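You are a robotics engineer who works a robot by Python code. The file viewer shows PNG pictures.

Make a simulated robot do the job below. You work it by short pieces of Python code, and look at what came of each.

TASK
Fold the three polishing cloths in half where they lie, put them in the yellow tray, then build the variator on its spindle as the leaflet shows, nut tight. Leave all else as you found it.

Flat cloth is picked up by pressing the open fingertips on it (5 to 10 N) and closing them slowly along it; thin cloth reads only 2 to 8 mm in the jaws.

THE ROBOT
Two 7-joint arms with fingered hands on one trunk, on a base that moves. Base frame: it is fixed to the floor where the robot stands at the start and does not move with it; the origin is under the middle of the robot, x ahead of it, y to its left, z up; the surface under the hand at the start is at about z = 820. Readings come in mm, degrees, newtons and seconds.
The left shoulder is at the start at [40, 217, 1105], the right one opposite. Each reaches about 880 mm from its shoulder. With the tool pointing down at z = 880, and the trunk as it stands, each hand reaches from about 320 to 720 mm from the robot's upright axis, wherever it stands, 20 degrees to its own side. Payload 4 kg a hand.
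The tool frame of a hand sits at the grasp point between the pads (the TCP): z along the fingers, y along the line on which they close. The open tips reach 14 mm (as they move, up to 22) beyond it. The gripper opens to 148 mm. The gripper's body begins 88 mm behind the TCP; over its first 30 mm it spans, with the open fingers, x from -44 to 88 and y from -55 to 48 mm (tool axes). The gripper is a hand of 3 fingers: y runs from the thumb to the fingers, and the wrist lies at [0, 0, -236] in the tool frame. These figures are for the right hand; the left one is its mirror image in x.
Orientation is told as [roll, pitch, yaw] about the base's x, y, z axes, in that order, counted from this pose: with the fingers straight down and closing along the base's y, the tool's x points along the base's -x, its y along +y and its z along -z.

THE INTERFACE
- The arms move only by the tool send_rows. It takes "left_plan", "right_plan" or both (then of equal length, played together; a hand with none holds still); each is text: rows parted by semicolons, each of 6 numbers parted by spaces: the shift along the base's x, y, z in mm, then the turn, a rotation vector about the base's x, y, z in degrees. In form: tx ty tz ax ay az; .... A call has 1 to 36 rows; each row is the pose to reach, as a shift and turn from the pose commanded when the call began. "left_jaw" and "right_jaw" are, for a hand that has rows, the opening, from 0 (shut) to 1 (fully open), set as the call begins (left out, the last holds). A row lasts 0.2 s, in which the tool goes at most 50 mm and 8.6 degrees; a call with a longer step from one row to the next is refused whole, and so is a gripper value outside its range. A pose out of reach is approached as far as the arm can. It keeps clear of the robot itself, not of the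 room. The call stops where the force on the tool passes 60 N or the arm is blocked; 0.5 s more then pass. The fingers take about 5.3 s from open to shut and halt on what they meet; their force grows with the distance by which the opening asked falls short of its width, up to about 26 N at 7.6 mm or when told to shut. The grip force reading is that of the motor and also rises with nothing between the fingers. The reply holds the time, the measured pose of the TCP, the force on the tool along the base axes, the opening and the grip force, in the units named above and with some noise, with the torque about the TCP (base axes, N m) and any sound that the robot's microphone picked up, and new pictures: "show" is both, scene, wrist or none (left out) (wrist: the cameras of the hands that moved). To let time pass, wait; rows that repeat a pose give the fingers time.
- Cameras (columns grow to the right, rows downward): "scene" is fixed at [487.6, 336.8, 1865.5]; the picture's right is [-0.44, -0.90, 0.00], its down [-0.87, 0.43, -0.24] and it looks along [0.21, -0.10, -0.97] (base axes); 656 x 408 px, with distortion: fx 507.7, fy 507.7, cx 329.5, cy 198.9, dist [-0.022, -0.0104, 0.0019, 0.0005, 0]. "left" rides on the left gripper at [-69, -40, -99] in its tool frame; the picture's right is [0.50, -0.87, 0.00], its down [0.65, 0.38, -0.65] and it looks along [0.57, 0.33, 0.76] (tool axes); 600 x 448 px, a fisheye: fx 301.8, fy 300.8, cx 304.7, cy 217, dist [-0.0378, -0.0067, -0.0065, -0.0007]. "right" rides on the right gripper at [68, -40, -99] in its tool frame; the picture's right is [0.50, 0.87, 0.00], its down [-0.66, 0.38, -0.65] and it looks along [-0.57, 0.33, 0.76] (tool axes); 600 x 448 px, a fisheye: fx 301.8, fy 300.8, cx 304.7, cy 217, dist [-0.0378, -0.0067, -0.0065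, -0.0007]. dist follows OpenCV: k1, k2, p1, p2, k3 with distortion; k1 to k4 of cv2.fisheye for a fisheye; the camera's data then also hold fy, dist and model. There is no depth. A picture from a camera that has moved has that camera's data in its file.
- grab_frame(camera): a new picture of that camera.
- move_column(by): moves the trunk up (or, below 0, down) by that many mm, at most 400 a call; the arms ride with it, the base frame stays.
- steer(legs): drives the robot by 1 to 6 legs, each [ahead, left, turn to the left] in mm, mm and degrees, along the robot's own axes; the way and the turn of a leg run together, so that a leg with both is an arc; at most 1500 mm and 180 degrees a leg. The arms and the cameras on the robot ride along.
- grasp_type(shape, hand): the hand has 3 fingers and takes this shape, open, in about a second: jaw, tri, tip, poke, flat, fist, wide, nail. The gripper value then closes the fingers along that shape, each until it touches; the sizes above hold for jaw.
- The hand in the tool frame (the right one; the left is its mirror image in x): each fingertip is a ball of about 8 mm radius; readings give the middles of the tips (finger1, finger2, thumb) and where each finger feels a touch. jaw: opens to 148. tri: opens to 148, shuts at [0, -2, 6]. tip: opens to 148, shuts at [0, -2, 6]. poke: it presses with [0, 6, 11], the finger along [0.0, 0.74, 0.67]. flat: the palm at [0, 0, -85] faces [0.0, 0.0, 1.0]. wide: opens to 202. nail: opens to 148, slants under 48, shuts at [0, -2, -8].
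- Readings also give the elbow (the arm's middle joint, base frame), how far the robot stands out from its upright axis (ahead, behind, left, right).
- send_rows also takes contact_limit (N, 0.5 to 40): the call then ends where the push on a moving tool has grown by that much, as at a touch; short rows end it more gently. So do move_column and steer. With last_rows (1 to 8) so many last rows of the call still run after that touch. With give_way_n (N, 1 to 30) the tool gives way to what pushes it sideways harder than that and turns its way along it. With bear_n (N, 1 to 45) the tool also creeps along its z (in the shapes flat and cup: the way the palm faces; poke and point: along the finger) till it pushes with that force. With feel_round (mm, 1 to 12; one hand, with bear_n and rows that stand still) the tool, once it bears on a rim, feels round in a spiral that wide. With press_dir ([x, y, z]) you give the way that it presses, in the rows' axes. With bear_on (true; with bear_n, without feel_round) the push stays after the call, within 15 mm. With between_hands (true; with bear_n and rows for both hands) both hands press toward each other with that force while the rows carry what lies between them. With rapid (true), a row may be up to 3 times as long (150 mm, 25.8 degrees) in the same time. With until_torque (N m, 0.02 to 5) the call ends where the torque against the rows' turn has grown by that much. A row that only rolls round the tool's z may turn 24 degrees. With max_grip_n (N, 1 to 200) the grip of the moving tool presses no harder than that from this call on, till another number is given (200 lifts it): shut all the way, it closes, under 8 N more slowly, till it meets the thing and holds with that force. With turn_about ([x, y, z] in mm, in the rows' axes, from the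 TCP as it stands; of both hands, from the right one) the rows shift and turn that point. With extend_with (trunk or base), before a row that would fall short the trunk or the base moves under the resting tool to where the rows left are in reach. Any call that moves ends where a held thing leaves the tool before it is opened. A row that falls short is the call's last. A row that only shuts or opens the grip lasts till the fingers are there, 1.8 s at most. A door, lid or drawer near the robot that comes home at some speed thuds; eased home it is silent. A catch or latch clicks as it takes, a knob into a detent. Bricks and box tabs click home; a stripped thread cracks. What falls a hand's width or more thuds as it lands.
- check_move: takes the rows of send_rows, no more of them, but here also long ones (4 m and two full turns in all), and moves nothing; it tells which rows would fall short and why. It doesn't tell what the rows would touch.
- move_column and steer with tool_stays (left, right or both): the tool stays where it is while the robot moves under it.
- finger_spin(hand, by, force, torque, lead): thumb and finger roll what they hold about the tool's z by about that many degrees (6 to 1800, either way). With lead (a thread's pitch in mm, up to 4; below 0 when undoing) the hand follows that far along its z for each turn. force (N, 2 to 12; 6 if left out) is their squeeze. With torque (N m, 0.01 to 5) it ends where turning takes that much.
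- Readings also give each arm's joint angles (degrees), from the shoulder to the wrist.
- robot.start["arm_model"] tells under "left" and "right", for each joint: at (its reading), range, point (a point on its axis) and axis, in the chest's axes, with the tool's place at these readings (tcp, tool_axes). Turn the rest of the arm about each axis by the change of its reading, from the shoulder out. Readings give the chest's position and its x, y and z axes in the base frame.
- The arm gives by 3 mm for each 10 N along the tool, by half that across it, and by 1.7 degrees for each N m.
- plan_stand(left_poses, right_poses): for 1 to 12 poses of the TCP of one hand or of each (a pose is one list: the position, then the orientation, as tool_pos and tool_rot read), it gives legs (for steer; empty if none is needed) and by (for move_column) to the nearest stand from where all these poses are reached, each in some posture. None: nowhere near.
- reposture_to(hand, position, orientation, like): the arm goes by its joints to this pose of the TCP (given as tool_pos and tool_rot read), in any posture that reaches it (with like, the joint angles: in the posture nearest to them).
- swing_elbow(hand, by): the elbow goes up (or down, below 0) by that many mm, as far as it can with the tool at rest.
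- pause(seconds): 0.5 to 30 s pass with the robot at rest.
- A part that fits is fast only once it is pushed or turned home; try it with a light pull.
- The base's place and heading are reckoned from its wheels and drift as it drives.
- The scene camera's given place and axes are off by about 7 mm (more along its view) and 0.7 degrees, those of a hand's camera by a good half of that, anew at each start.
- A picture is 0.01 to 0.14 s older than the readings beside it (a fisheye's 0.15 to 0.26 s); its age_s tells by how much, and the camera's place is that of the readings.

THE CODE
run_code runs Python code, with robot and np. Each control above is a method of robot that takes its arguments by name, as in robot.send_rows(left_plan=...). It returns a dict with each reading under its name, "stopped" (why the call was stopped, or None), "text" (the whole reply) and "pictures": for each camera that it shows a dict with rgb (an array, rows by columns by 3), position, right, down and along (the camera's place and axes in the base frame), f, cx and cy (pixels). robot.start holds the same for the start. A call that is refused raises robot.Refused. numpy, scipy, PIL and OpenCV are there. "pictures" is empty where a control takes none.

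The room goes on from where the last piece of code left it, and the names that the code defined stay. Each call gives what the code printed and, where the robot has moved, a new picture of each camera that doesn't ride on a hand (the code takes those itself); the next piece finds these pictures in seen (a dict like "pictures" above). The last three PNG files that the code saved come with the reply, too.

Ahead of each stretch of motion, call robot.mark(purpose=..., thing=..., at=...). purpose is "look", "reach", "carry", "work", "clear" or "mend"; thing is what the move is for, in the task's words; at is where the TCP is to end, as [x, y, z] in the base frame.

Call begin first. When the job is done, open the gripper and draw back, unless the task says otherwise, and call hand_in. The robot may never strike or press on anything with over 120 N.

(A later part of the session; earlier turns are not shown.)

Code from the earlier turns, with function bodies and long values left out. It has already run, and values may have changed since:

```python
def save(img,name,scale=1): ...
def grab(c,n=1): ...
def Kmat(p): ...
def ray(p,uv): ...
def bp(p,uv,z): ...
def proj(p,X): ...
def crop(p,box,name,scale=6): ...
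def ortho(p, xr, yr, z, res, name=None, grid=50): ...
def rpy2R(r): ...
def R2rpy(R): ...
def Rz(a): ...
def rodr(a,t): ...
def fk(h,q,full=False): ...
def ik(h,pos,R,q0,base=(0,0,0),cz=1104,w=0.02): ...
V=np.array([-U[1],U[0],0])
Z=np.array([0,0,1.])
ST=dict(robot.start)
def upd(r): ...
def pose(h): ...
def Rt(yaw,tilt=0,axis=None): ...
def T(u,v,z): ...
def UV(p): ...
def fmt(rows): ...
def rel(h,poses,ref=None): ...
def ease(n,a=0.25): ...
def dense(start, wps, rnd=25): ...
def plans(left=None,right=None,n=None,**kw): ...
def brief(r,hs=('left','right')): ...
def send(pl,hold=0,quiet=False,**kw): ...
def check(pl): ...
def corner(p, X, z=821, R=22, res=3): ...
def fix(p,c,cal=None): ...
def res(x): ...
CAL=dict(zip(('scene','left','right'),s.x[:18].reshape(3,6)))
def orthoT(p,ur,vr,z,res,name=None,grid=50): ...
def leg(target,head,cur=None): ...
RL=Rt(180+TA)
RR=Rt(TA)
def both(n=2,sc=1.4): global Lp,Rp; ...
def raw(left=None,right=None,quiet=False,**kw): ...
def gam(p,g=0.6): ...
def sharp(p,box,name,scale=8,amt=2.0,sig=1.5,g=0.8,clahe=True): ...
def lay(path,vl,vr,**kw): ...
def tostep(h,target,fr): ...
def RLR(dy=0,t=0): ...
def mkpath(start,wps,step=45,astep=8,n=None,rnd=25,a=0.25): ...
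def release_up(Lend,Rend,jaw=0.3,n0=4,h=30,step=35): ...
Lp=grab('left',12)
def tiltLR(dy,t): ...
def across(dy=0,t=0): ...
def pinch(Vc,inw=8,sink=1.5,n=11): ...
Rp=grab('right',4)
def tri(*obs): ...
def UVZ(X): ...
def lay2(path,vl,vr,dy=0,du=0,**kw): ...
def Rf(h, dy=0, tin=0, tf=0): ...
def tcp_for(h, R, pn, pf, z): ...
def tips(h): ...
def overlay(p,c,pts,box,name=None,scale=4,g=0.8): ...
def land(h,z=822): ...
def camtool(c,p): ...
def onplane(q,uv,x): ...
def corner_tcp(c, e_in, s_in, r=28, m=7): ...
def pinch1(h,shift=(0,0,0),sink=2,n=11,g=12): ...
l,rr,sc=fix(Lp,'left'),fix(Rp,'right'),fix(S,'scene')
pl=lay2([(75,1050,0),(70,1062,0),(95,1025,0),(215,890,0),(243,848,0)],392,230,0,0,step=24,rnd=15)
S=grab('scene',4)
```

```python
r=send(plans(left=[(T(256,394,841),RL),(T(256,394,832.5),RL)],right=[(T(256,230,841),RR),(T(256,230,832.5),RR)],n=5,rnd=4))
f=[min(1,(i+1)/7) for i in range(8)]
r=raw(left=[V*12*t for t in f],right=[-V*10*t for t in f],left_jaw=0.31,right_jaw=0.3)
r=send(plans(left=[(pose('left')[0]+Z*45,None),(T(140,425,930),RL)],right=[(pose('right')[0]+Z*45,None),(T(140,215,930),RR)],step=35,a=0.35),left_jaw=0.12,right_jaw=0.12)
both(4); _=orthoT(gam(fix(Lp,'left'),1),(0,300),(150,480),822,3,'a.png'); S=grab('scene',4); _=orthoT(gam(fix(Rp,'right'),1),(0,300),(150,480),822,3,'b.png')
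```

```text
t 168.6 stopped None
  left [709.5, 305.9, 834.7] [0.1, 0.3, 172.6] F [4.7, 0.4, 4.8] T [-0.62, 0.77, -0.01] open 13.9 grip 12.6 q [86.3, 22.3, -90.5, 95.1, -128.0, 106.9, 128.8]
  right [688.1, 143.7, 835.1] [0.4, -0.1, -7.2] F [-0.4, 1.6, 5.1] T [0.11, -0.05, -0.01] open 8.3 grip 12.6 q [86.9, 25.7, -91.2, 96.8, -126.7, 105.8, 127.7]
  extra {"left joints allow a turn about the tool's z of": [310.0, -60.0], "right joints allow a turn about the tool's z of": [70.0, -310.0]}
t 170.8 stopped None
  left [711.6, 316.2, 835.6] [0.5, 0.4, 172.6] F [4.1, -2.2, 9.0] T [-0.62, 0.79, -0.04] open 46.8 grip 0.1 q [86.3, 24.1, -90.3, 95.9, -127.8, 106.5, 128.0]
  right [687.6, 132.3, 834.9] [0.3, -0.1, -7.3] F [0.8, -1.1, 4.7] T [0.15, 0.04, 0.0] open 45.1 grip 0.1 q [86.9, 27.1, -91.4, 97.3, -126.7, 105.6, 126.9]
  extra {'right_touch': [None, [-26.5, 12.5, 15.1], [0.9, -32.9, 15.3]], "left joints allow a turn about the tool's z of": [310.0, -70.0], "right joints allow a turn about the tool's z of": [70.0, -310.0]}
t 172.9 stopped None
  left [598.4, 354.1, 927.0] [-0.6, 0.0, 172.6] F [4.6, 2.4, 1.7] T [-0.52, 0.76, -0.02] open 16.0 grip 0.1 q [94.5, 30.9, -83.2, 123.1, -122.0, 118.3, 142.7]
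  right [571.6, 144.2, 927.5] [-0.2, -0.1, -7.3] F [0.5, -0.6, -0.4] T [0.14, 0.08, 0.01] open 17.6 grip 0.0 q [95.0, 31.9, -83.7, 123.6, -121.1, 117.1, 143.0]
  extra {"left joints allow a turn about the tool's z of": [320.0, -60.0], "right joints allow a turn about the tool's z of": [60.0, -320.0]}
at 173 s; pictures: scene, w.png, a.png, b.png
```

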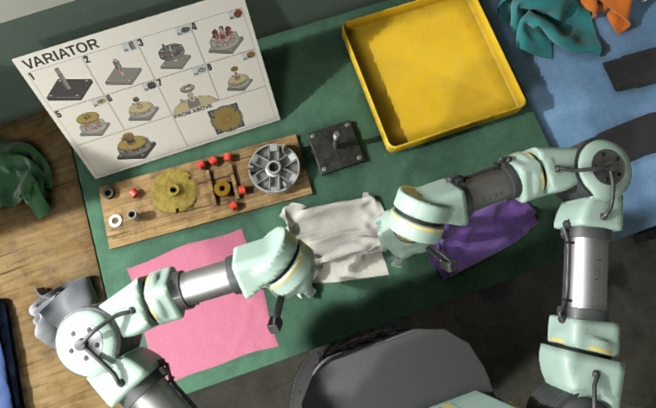

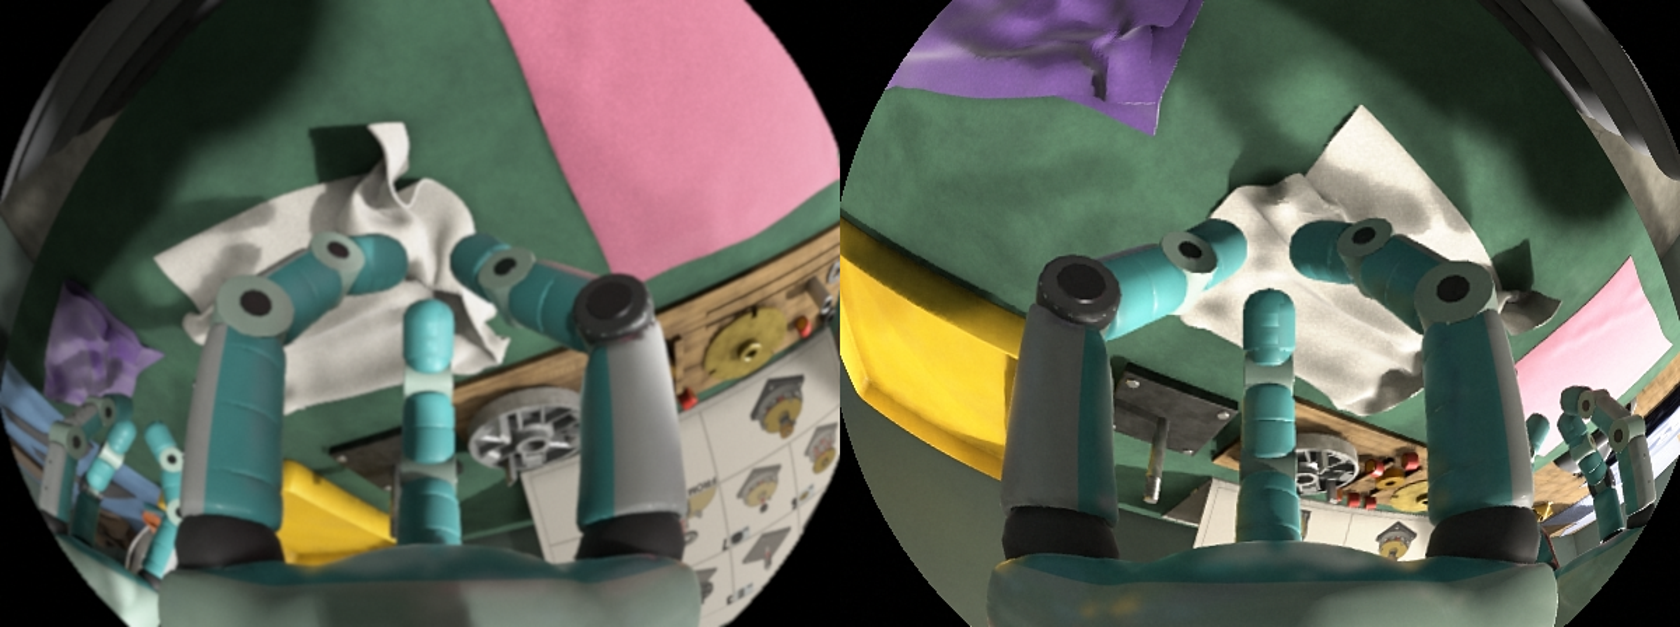

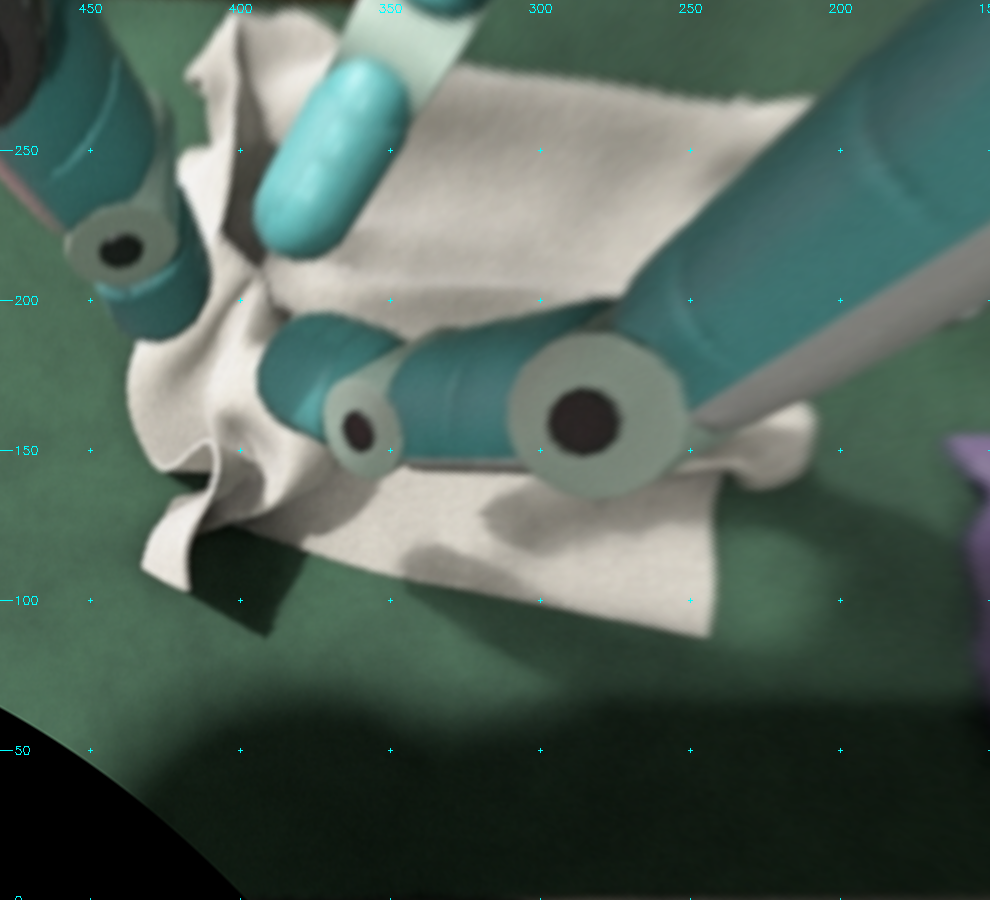

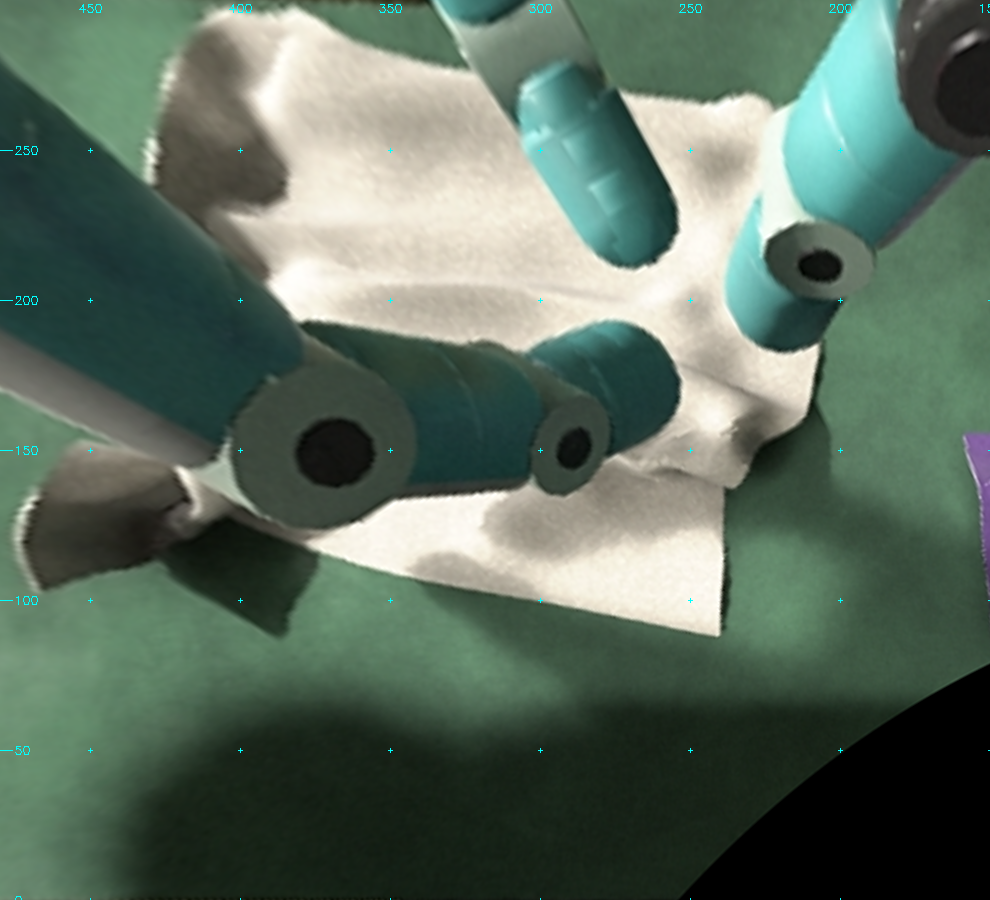

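```python
Lp=grab('left',8); Rp=grab('right',8)
l,rr,sc=fix(Lp,'left'),fix(Rp,'right'),fix(S,'scene')
for o in [((l,(368/1.4,124/1.4)),(rr,((1562-840)/1.4,301/1.4))),((l,(405/1.4,122/1.4)),(rr,((1548-840)/1.4,322/1.4))),((l,(378/1.4,170/1.4)),(rr,((1505-840)/1.4,332/1.4)))]:
    X,e=tri(*o); print(UVZ(X),e)
sharp(Lp,(210,70,380,280),'a.png',5,amt=1.5); sharp(Rp,(430,150,550,290),'b.png',6,amt=0.5); sharp(S,(260,170,420,310),'c.png',7,amt=0.5)
```

```text
[ 97.7 425.7 851.9] [0.10511058500549955, 0.10511058500563629]
[111.8 438.2 847.1] [5.600886652061084, 5.600886652061408]
[132.9 413.  843.4] [11.769018143193806, 11.769018143193872]
at 173 s; pictures: a.png, b.png, c.png
```

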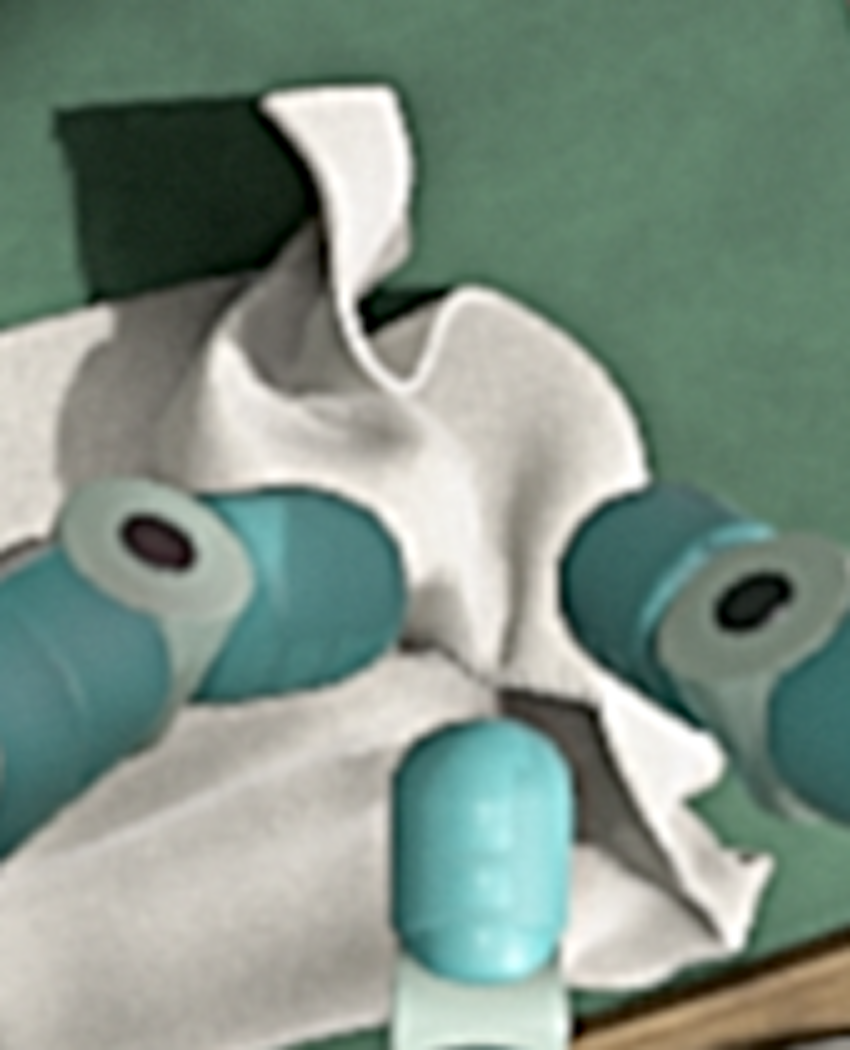

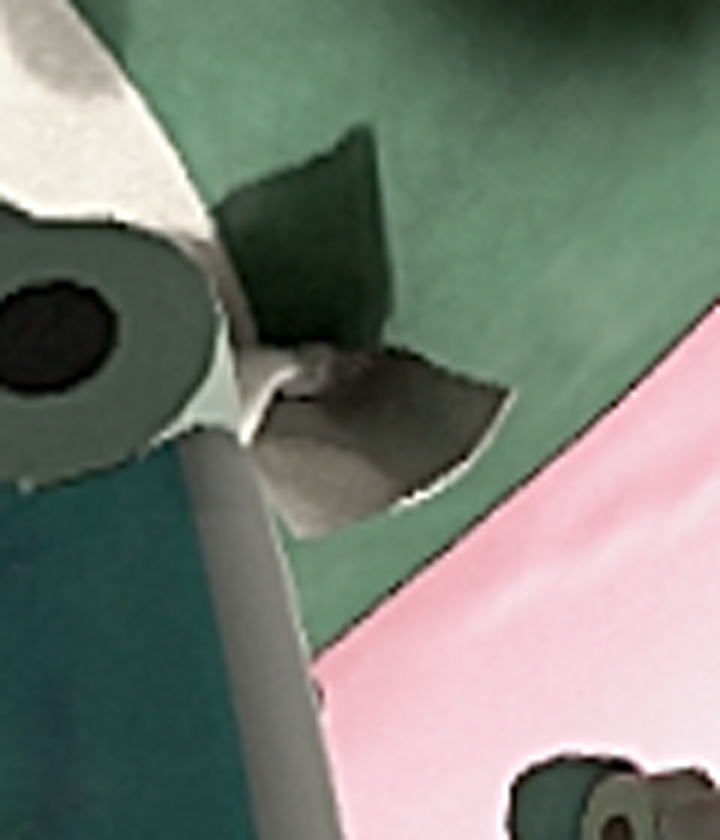

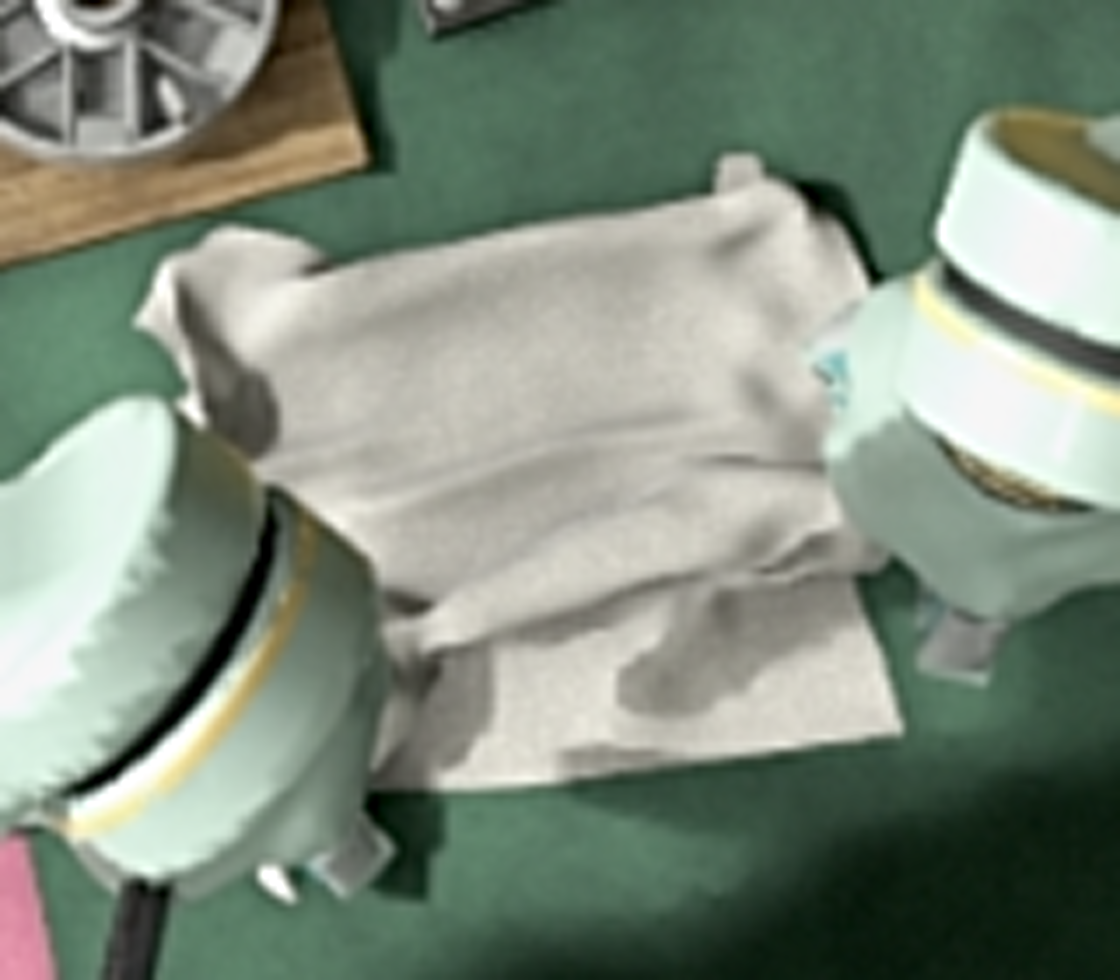

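```python
robot.mark(purpose='mend',thing='white polishing cloth',at=T(108,425,847).round().tolist())
r=send(plans(left=[(T(108,426,885),RL),(T(108,426,847),RL)],right=[(T(112,264,875),RR),(T(112,264,833),RR)],step=22,rnd=15,a=0.4),left_jaw=0.18)
both(2); sharp(Lp,(210,110,400,290),'a.png',5,amt=1.5)
```

```text
t 175.1 stopped None
  left [566.5, 356.8, 846.8] [-0.1, -0.2, 172.6] F [4.3, 2.8, 2.5] T [-0.59, 0.7, -0.01] open 25.1 grip 0.1 q [84.2, 31.3, -87.6, 130.3, -131.5, 113.5, 151.2]
  right [550.2, 195.8, 835.4] [0.0, 0.0, -7.3] F [-0.5, -1.9, 8.5] T [0.04, -0.02, -0.01] open 18.1 grip 0.1 q [83.6, 23.9, -89.3, 125.8, -132.7, 112.2, 155.1]
  extra {"left joints allow a turn about the tool's z of": [340.0, -50.0], "right joints allow a turn about the tool's z of": [40.0, -350.0]}
at 175 s; pictures: scene, w.png, a.png
```

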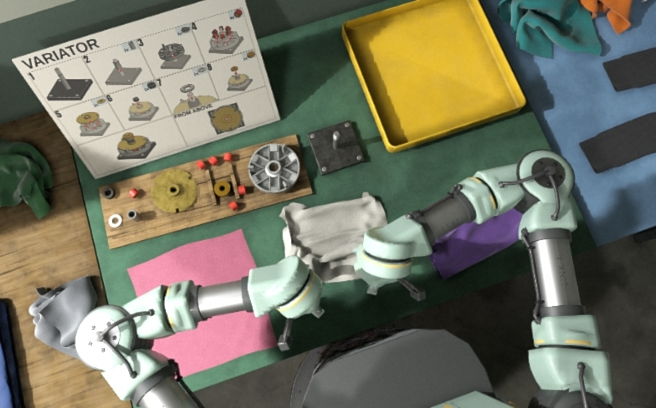

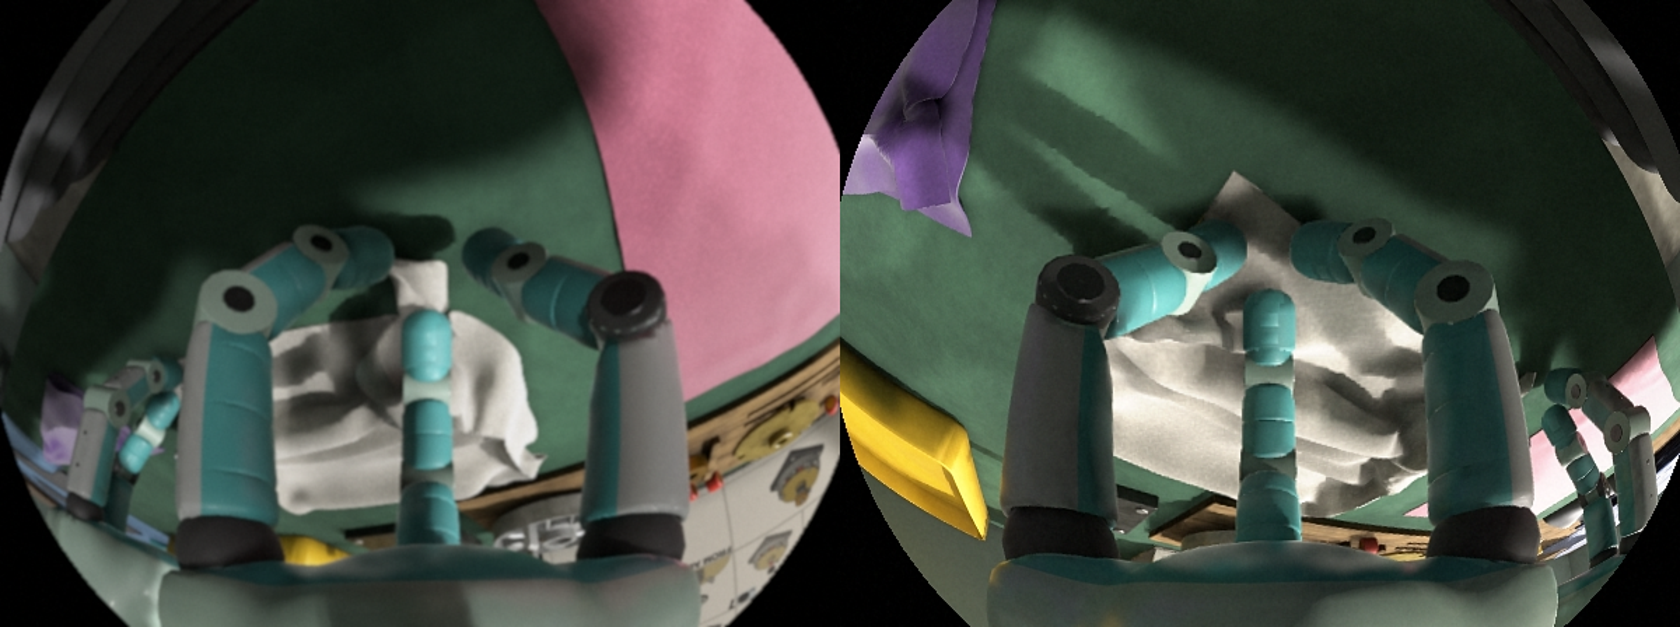

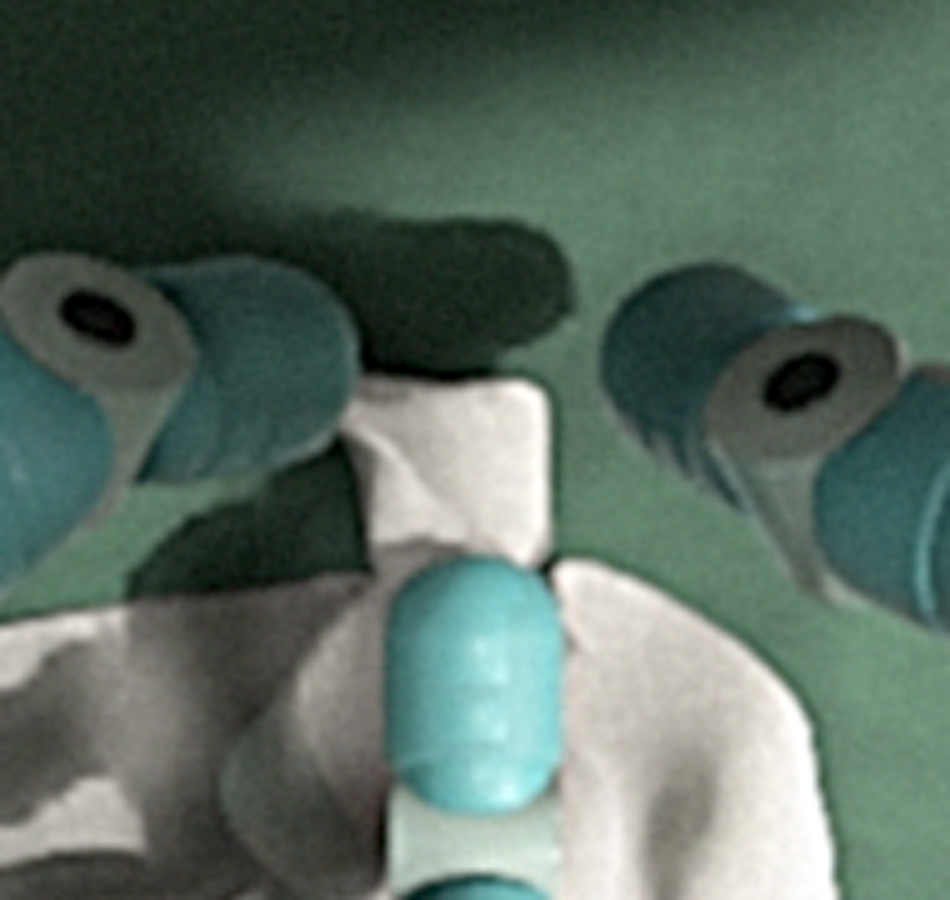

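```python
both(3)
S=grab('scene',3)
orthoT(S,(-50,350),(-150,550),821,0.6,'o.png',True)
print(pose('left'),pose('right'))
```

```text
(array([566.5, 356.8, 846.8]), array([[ 0.99166512, -0.12880144, -0.00323678],
       [-0.12879481, -0.99166887,  0.00218037],
       [-0.00349065, -0.00174532, -0.99999238]])) (array([550.2, 195.8, 835.4]), array([[-0.99189444,  0.12706461,  0.        ],
       [ 0.12706461,  0.99189444,  0.        ],
       [ 0.        ,  0.        , -1.        ]]))
at 175 s; pictures: w.png, o.png
```

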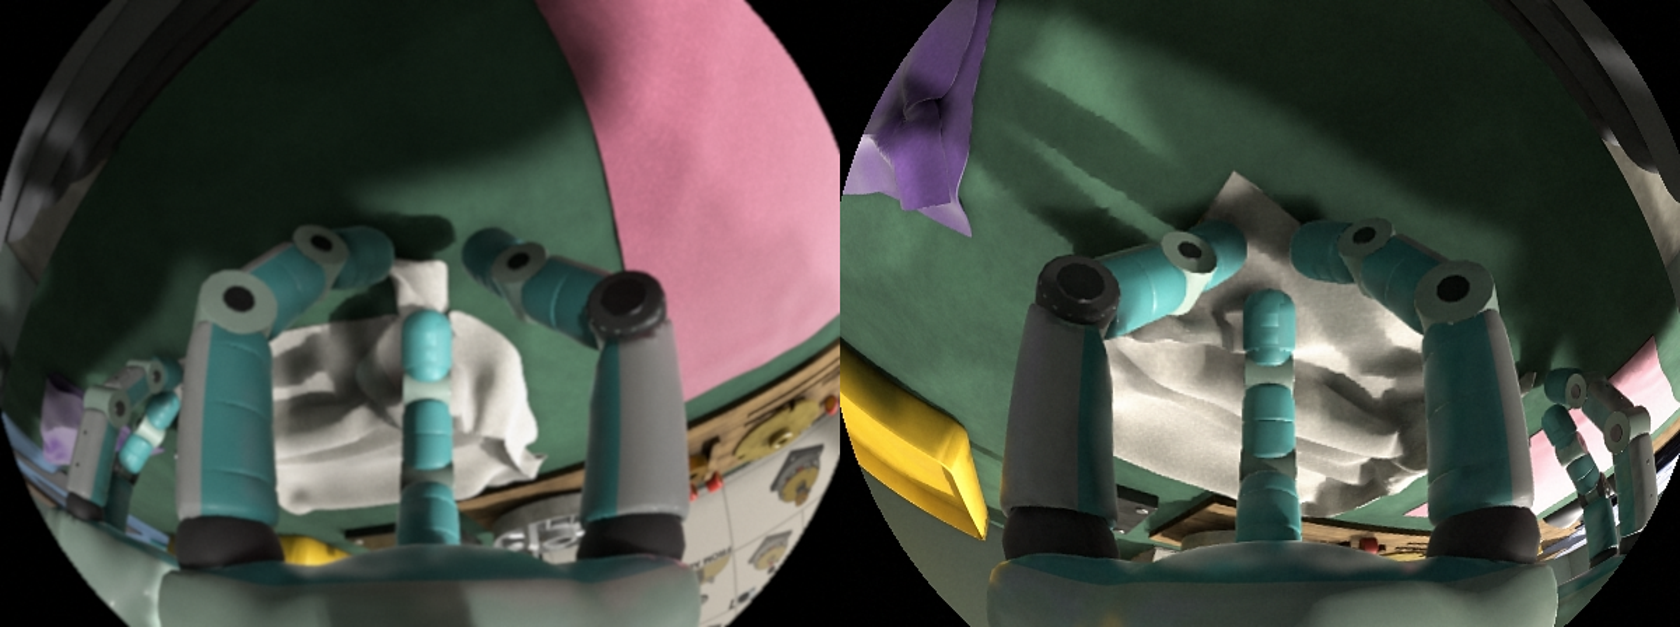

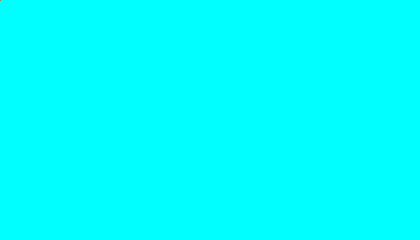

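```python
print(CAL)
orthoT(S,(-50,350),(-150,550),821,2,'o.png',50)
```

```text
{'scene': array([ 1.2984357 , -2.20392112, -3.91867655,  0.28293516,  0.29175238,
        0.09464797]), 'left': array([ 0.9951203 , -4.13826906, -3.90859676,  0.116217  ,  0.06987435,
       -0.02991589]), 'right': array([ 0.71775796, -0.59509403, -1.586     , -0.39660942,  0.47386776,
       -0.3388524 ])}
at 175 s; pictures: o.png
```

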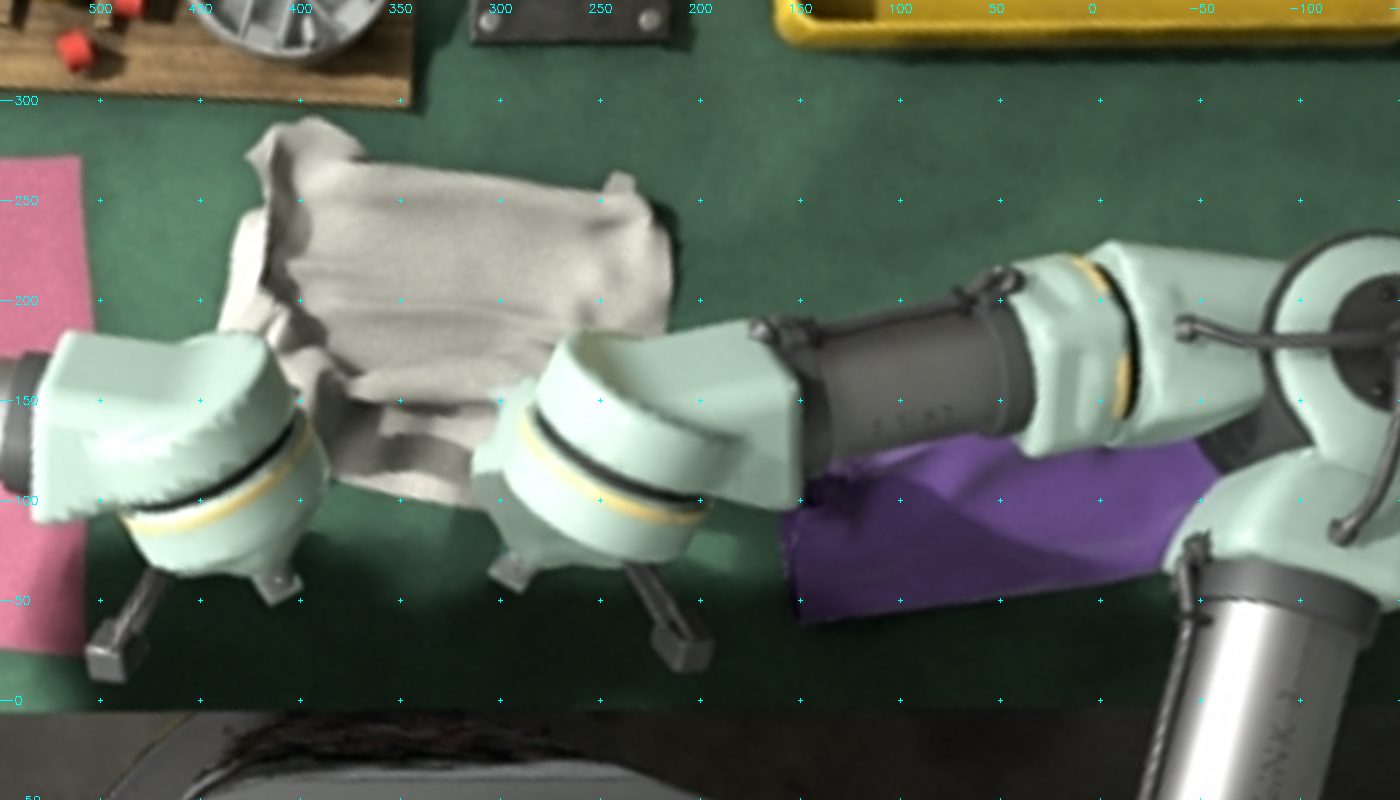

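```python
sharp(Lp,(170,130,430,390),'a.png',4,1.0)
sharp(Rp,(150,90,480,390),'b.png',3,1.0)
print(UVZ(tips('left')),UVZ(tips('right')))
print(ST['left_ft_force'],ST['right_ft_force'])
```

```text
Traceback (most recent call last):
  File "code81", line 3, in <module>
    print(UVZ(tips('left')),UVZ(tips('right')))
          ~~~^^^^^^^^^^^^^^
  File "code61", line 7, in UVZ
    def UVZ(X): return np.r_[UV(X),X[2]].round(1)
                       ~~~~~^^^^^^^^^^^^
ValueError: all the input arrays must have same number of dimensions, but the array at index 0 has 2 dimension(s) and the array at index 1 has 1 dimension(s)
at 175 s; pictures: a.png, b.png
```

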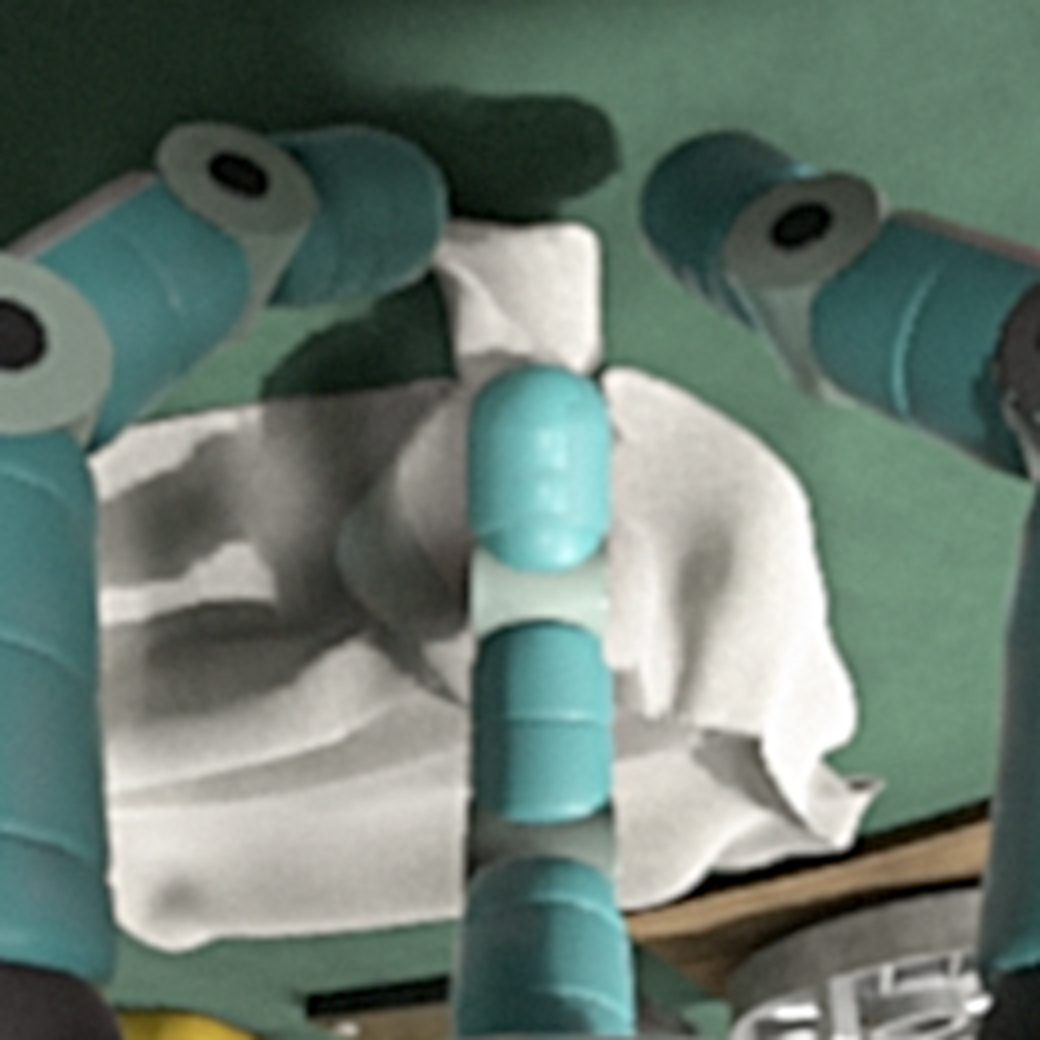

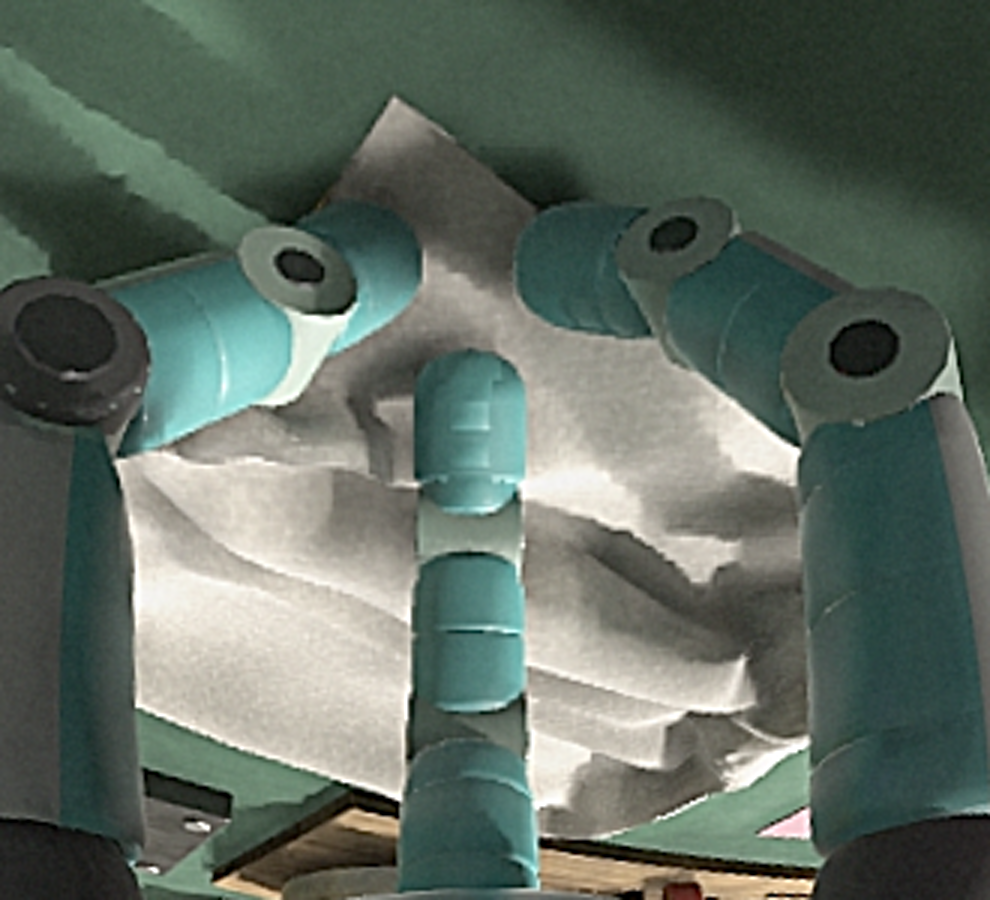

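```python
robot.mark(purpose='mend',thing='white polishing cloth',at=list(map(float,pose('left')[0])))
r=raw(left=[[0,0,0]]*7,left_jaw=0,max_grip_n=12)
print(ST['left_fingertips'])
both(2)
sharp(Lp,(170,130,430,390),'a.png',4,1.0)
```

```text
t 177.6 stopped None
  left [566.6, 356.6, 847.0] [-0.1, -0.2, 172.6] F [4.0, 2.8, 2.9] T [-0.58, 0.64, -0.02] open 0.0 grip 12.0 q [84.3, 31.3, -87.6, 130.2, -131.4, 113.6, 151.2]
  extra {'left_mean force': [4.25, 2.72, 2.37], 'right_mean force': [-0.65, -1.98, 8.15], "left joints allow a turn about the tool's z of": [340.0, -50.0]}
[[-6.2, 4.2, 8.4], [5.1, 4.8, 9.8], [-0.1, -4.6, 8.4]]
at 178 s; pictures: scene, w.png, a.png
```

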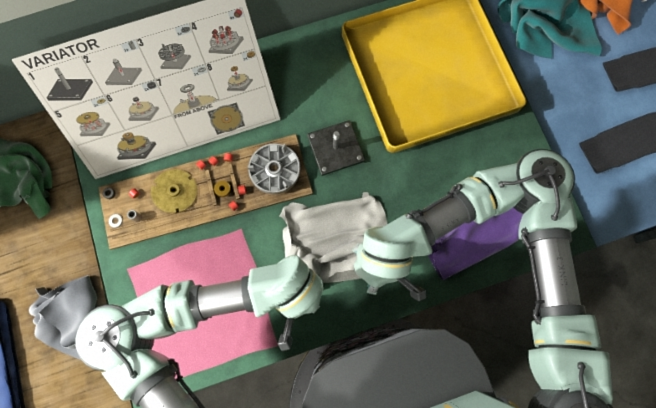

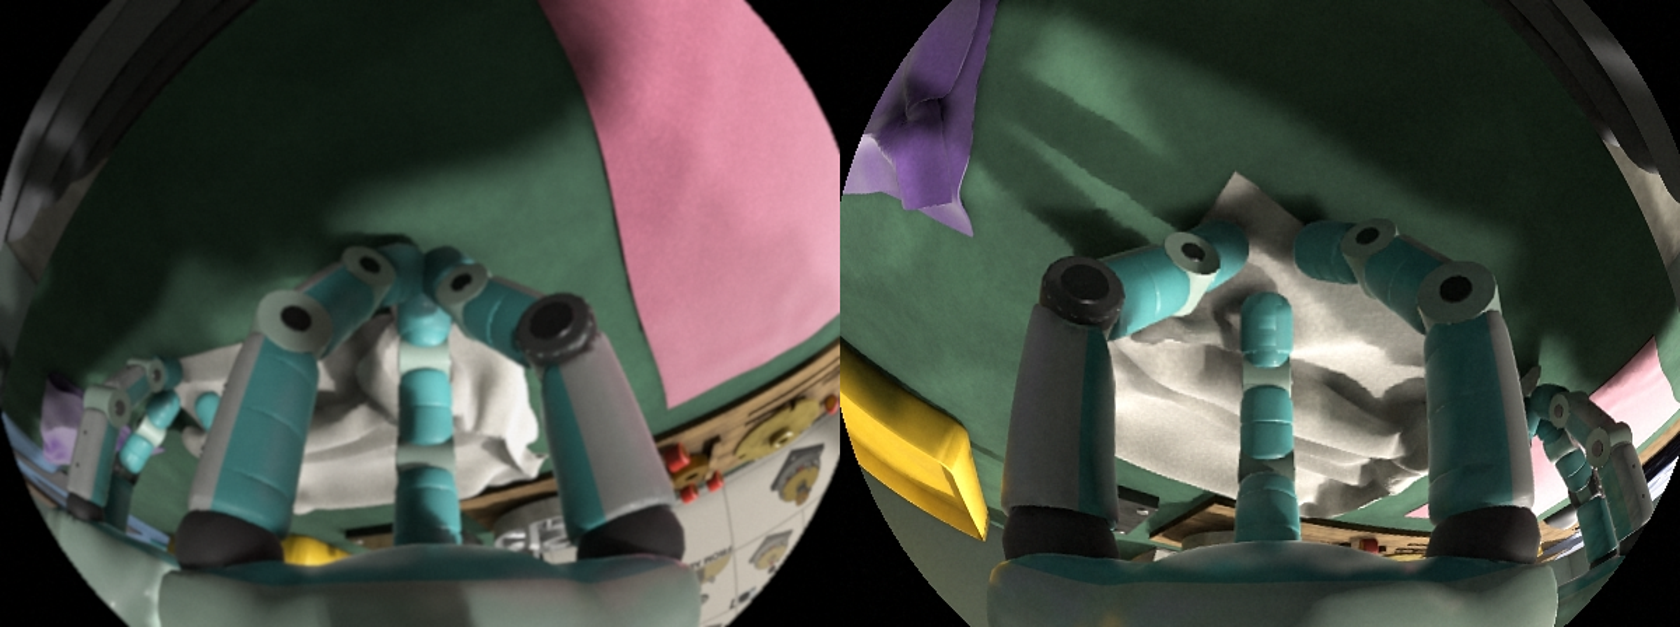

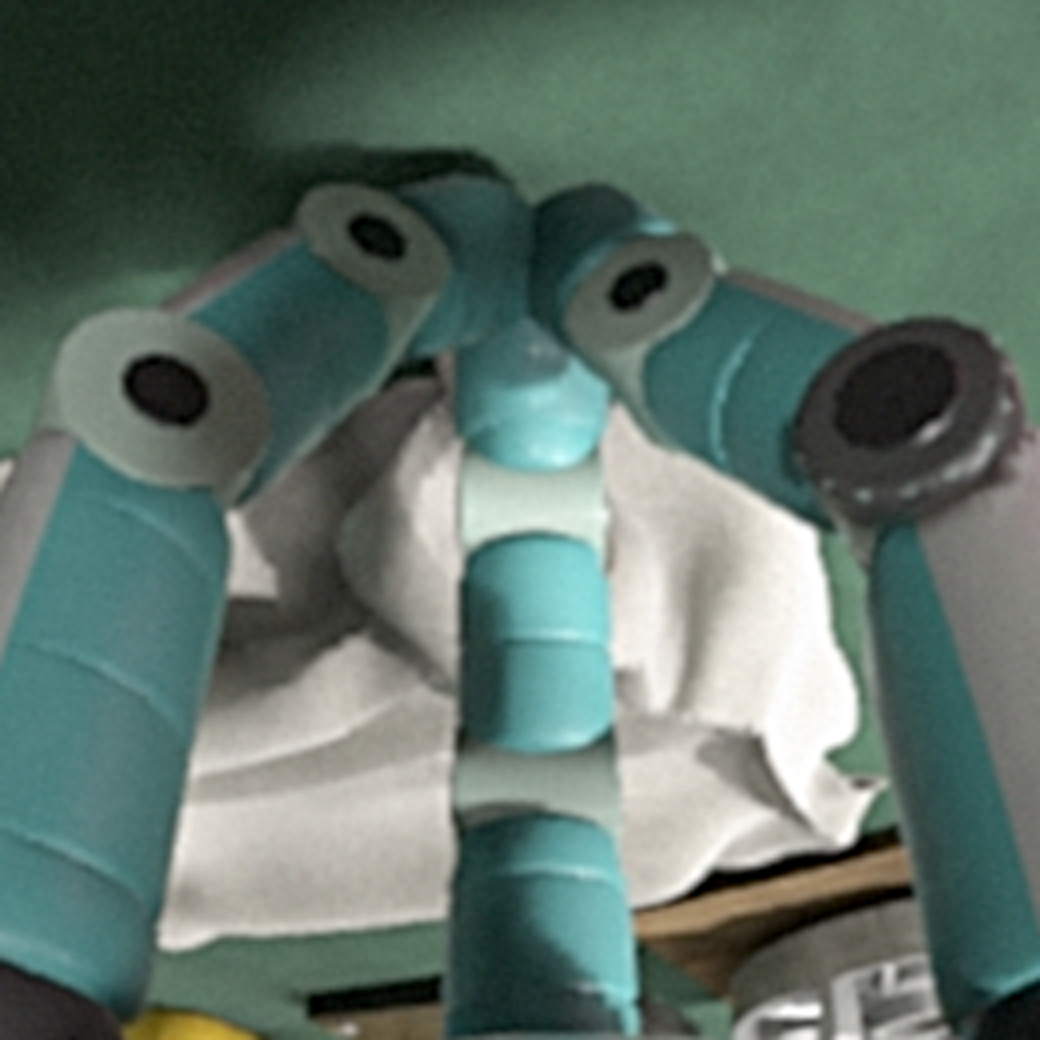

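```python
both(6)
sharp(Rp,(430,220,590,380),'b.png',7,1.0,g=0.6)
Lf=fix(Lp,'left'); Rf_=fix(Rp,'right')
for uv in [(280,186),(319,187),(300,205),(285,222),(320,222)]:
    print(uv,[UVZ(bp(Lf,uv,z)) for z in (821,826,831,840)])
print([UVZ(t) for t in tips('left')],[UVZ(t) for t in tips('right')])
print(proj(Rf_,tips('left')))
```

```text
(280, 186) [array([104.1, 415.4, 821. ]), array([101.3, 417.6, 826. ]), array([ 98.6, 419.7, 831. ]), array([ 93.7, 423.6, 840. ])]
(319, 187) [array([114.5, 432.2, 821. ]), array([111.4, 433.6, 826. ]), array([108.2, 435.1, 831. ]), array([102.6, 437.8, 840. ])]
(300, 205) [array([119.7, 417.9, 821. ]), array([116.3, 420. , 826. ]), array([113., 422., 831.]), array([107. , 425.7, 840. ])]
(285, 222) [array([125.8, 404.6, 821. ]), array([122.2, 407.2, 826. ]), array([118.6, 409.8, 831. ]), array([112.2, 414.4, 840. ])]
(320, 222) [array([135.6, 421.4, 821. ]), array([131.6, 423.3, 826. ]), array([127.6, 425.2, 831. ]), array([120.5, 428.6, 840. ])]
[array([101.5, 421.5, 838.6]), array([112.8, 420.9, 837.2]), array([107.6, 430.3, 838.6])] [array([ 97.3, 271.9, 829.2]), array([126.9, 271.4, 829.7]), array([111.4, 248.2, 829.4])]
[[502.04984673 286.17165766]
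 [489.47737939 293.29198686]
 [500.50213529 293.3852928 ]]
at 180 s; pictures: w.png, b.png
```

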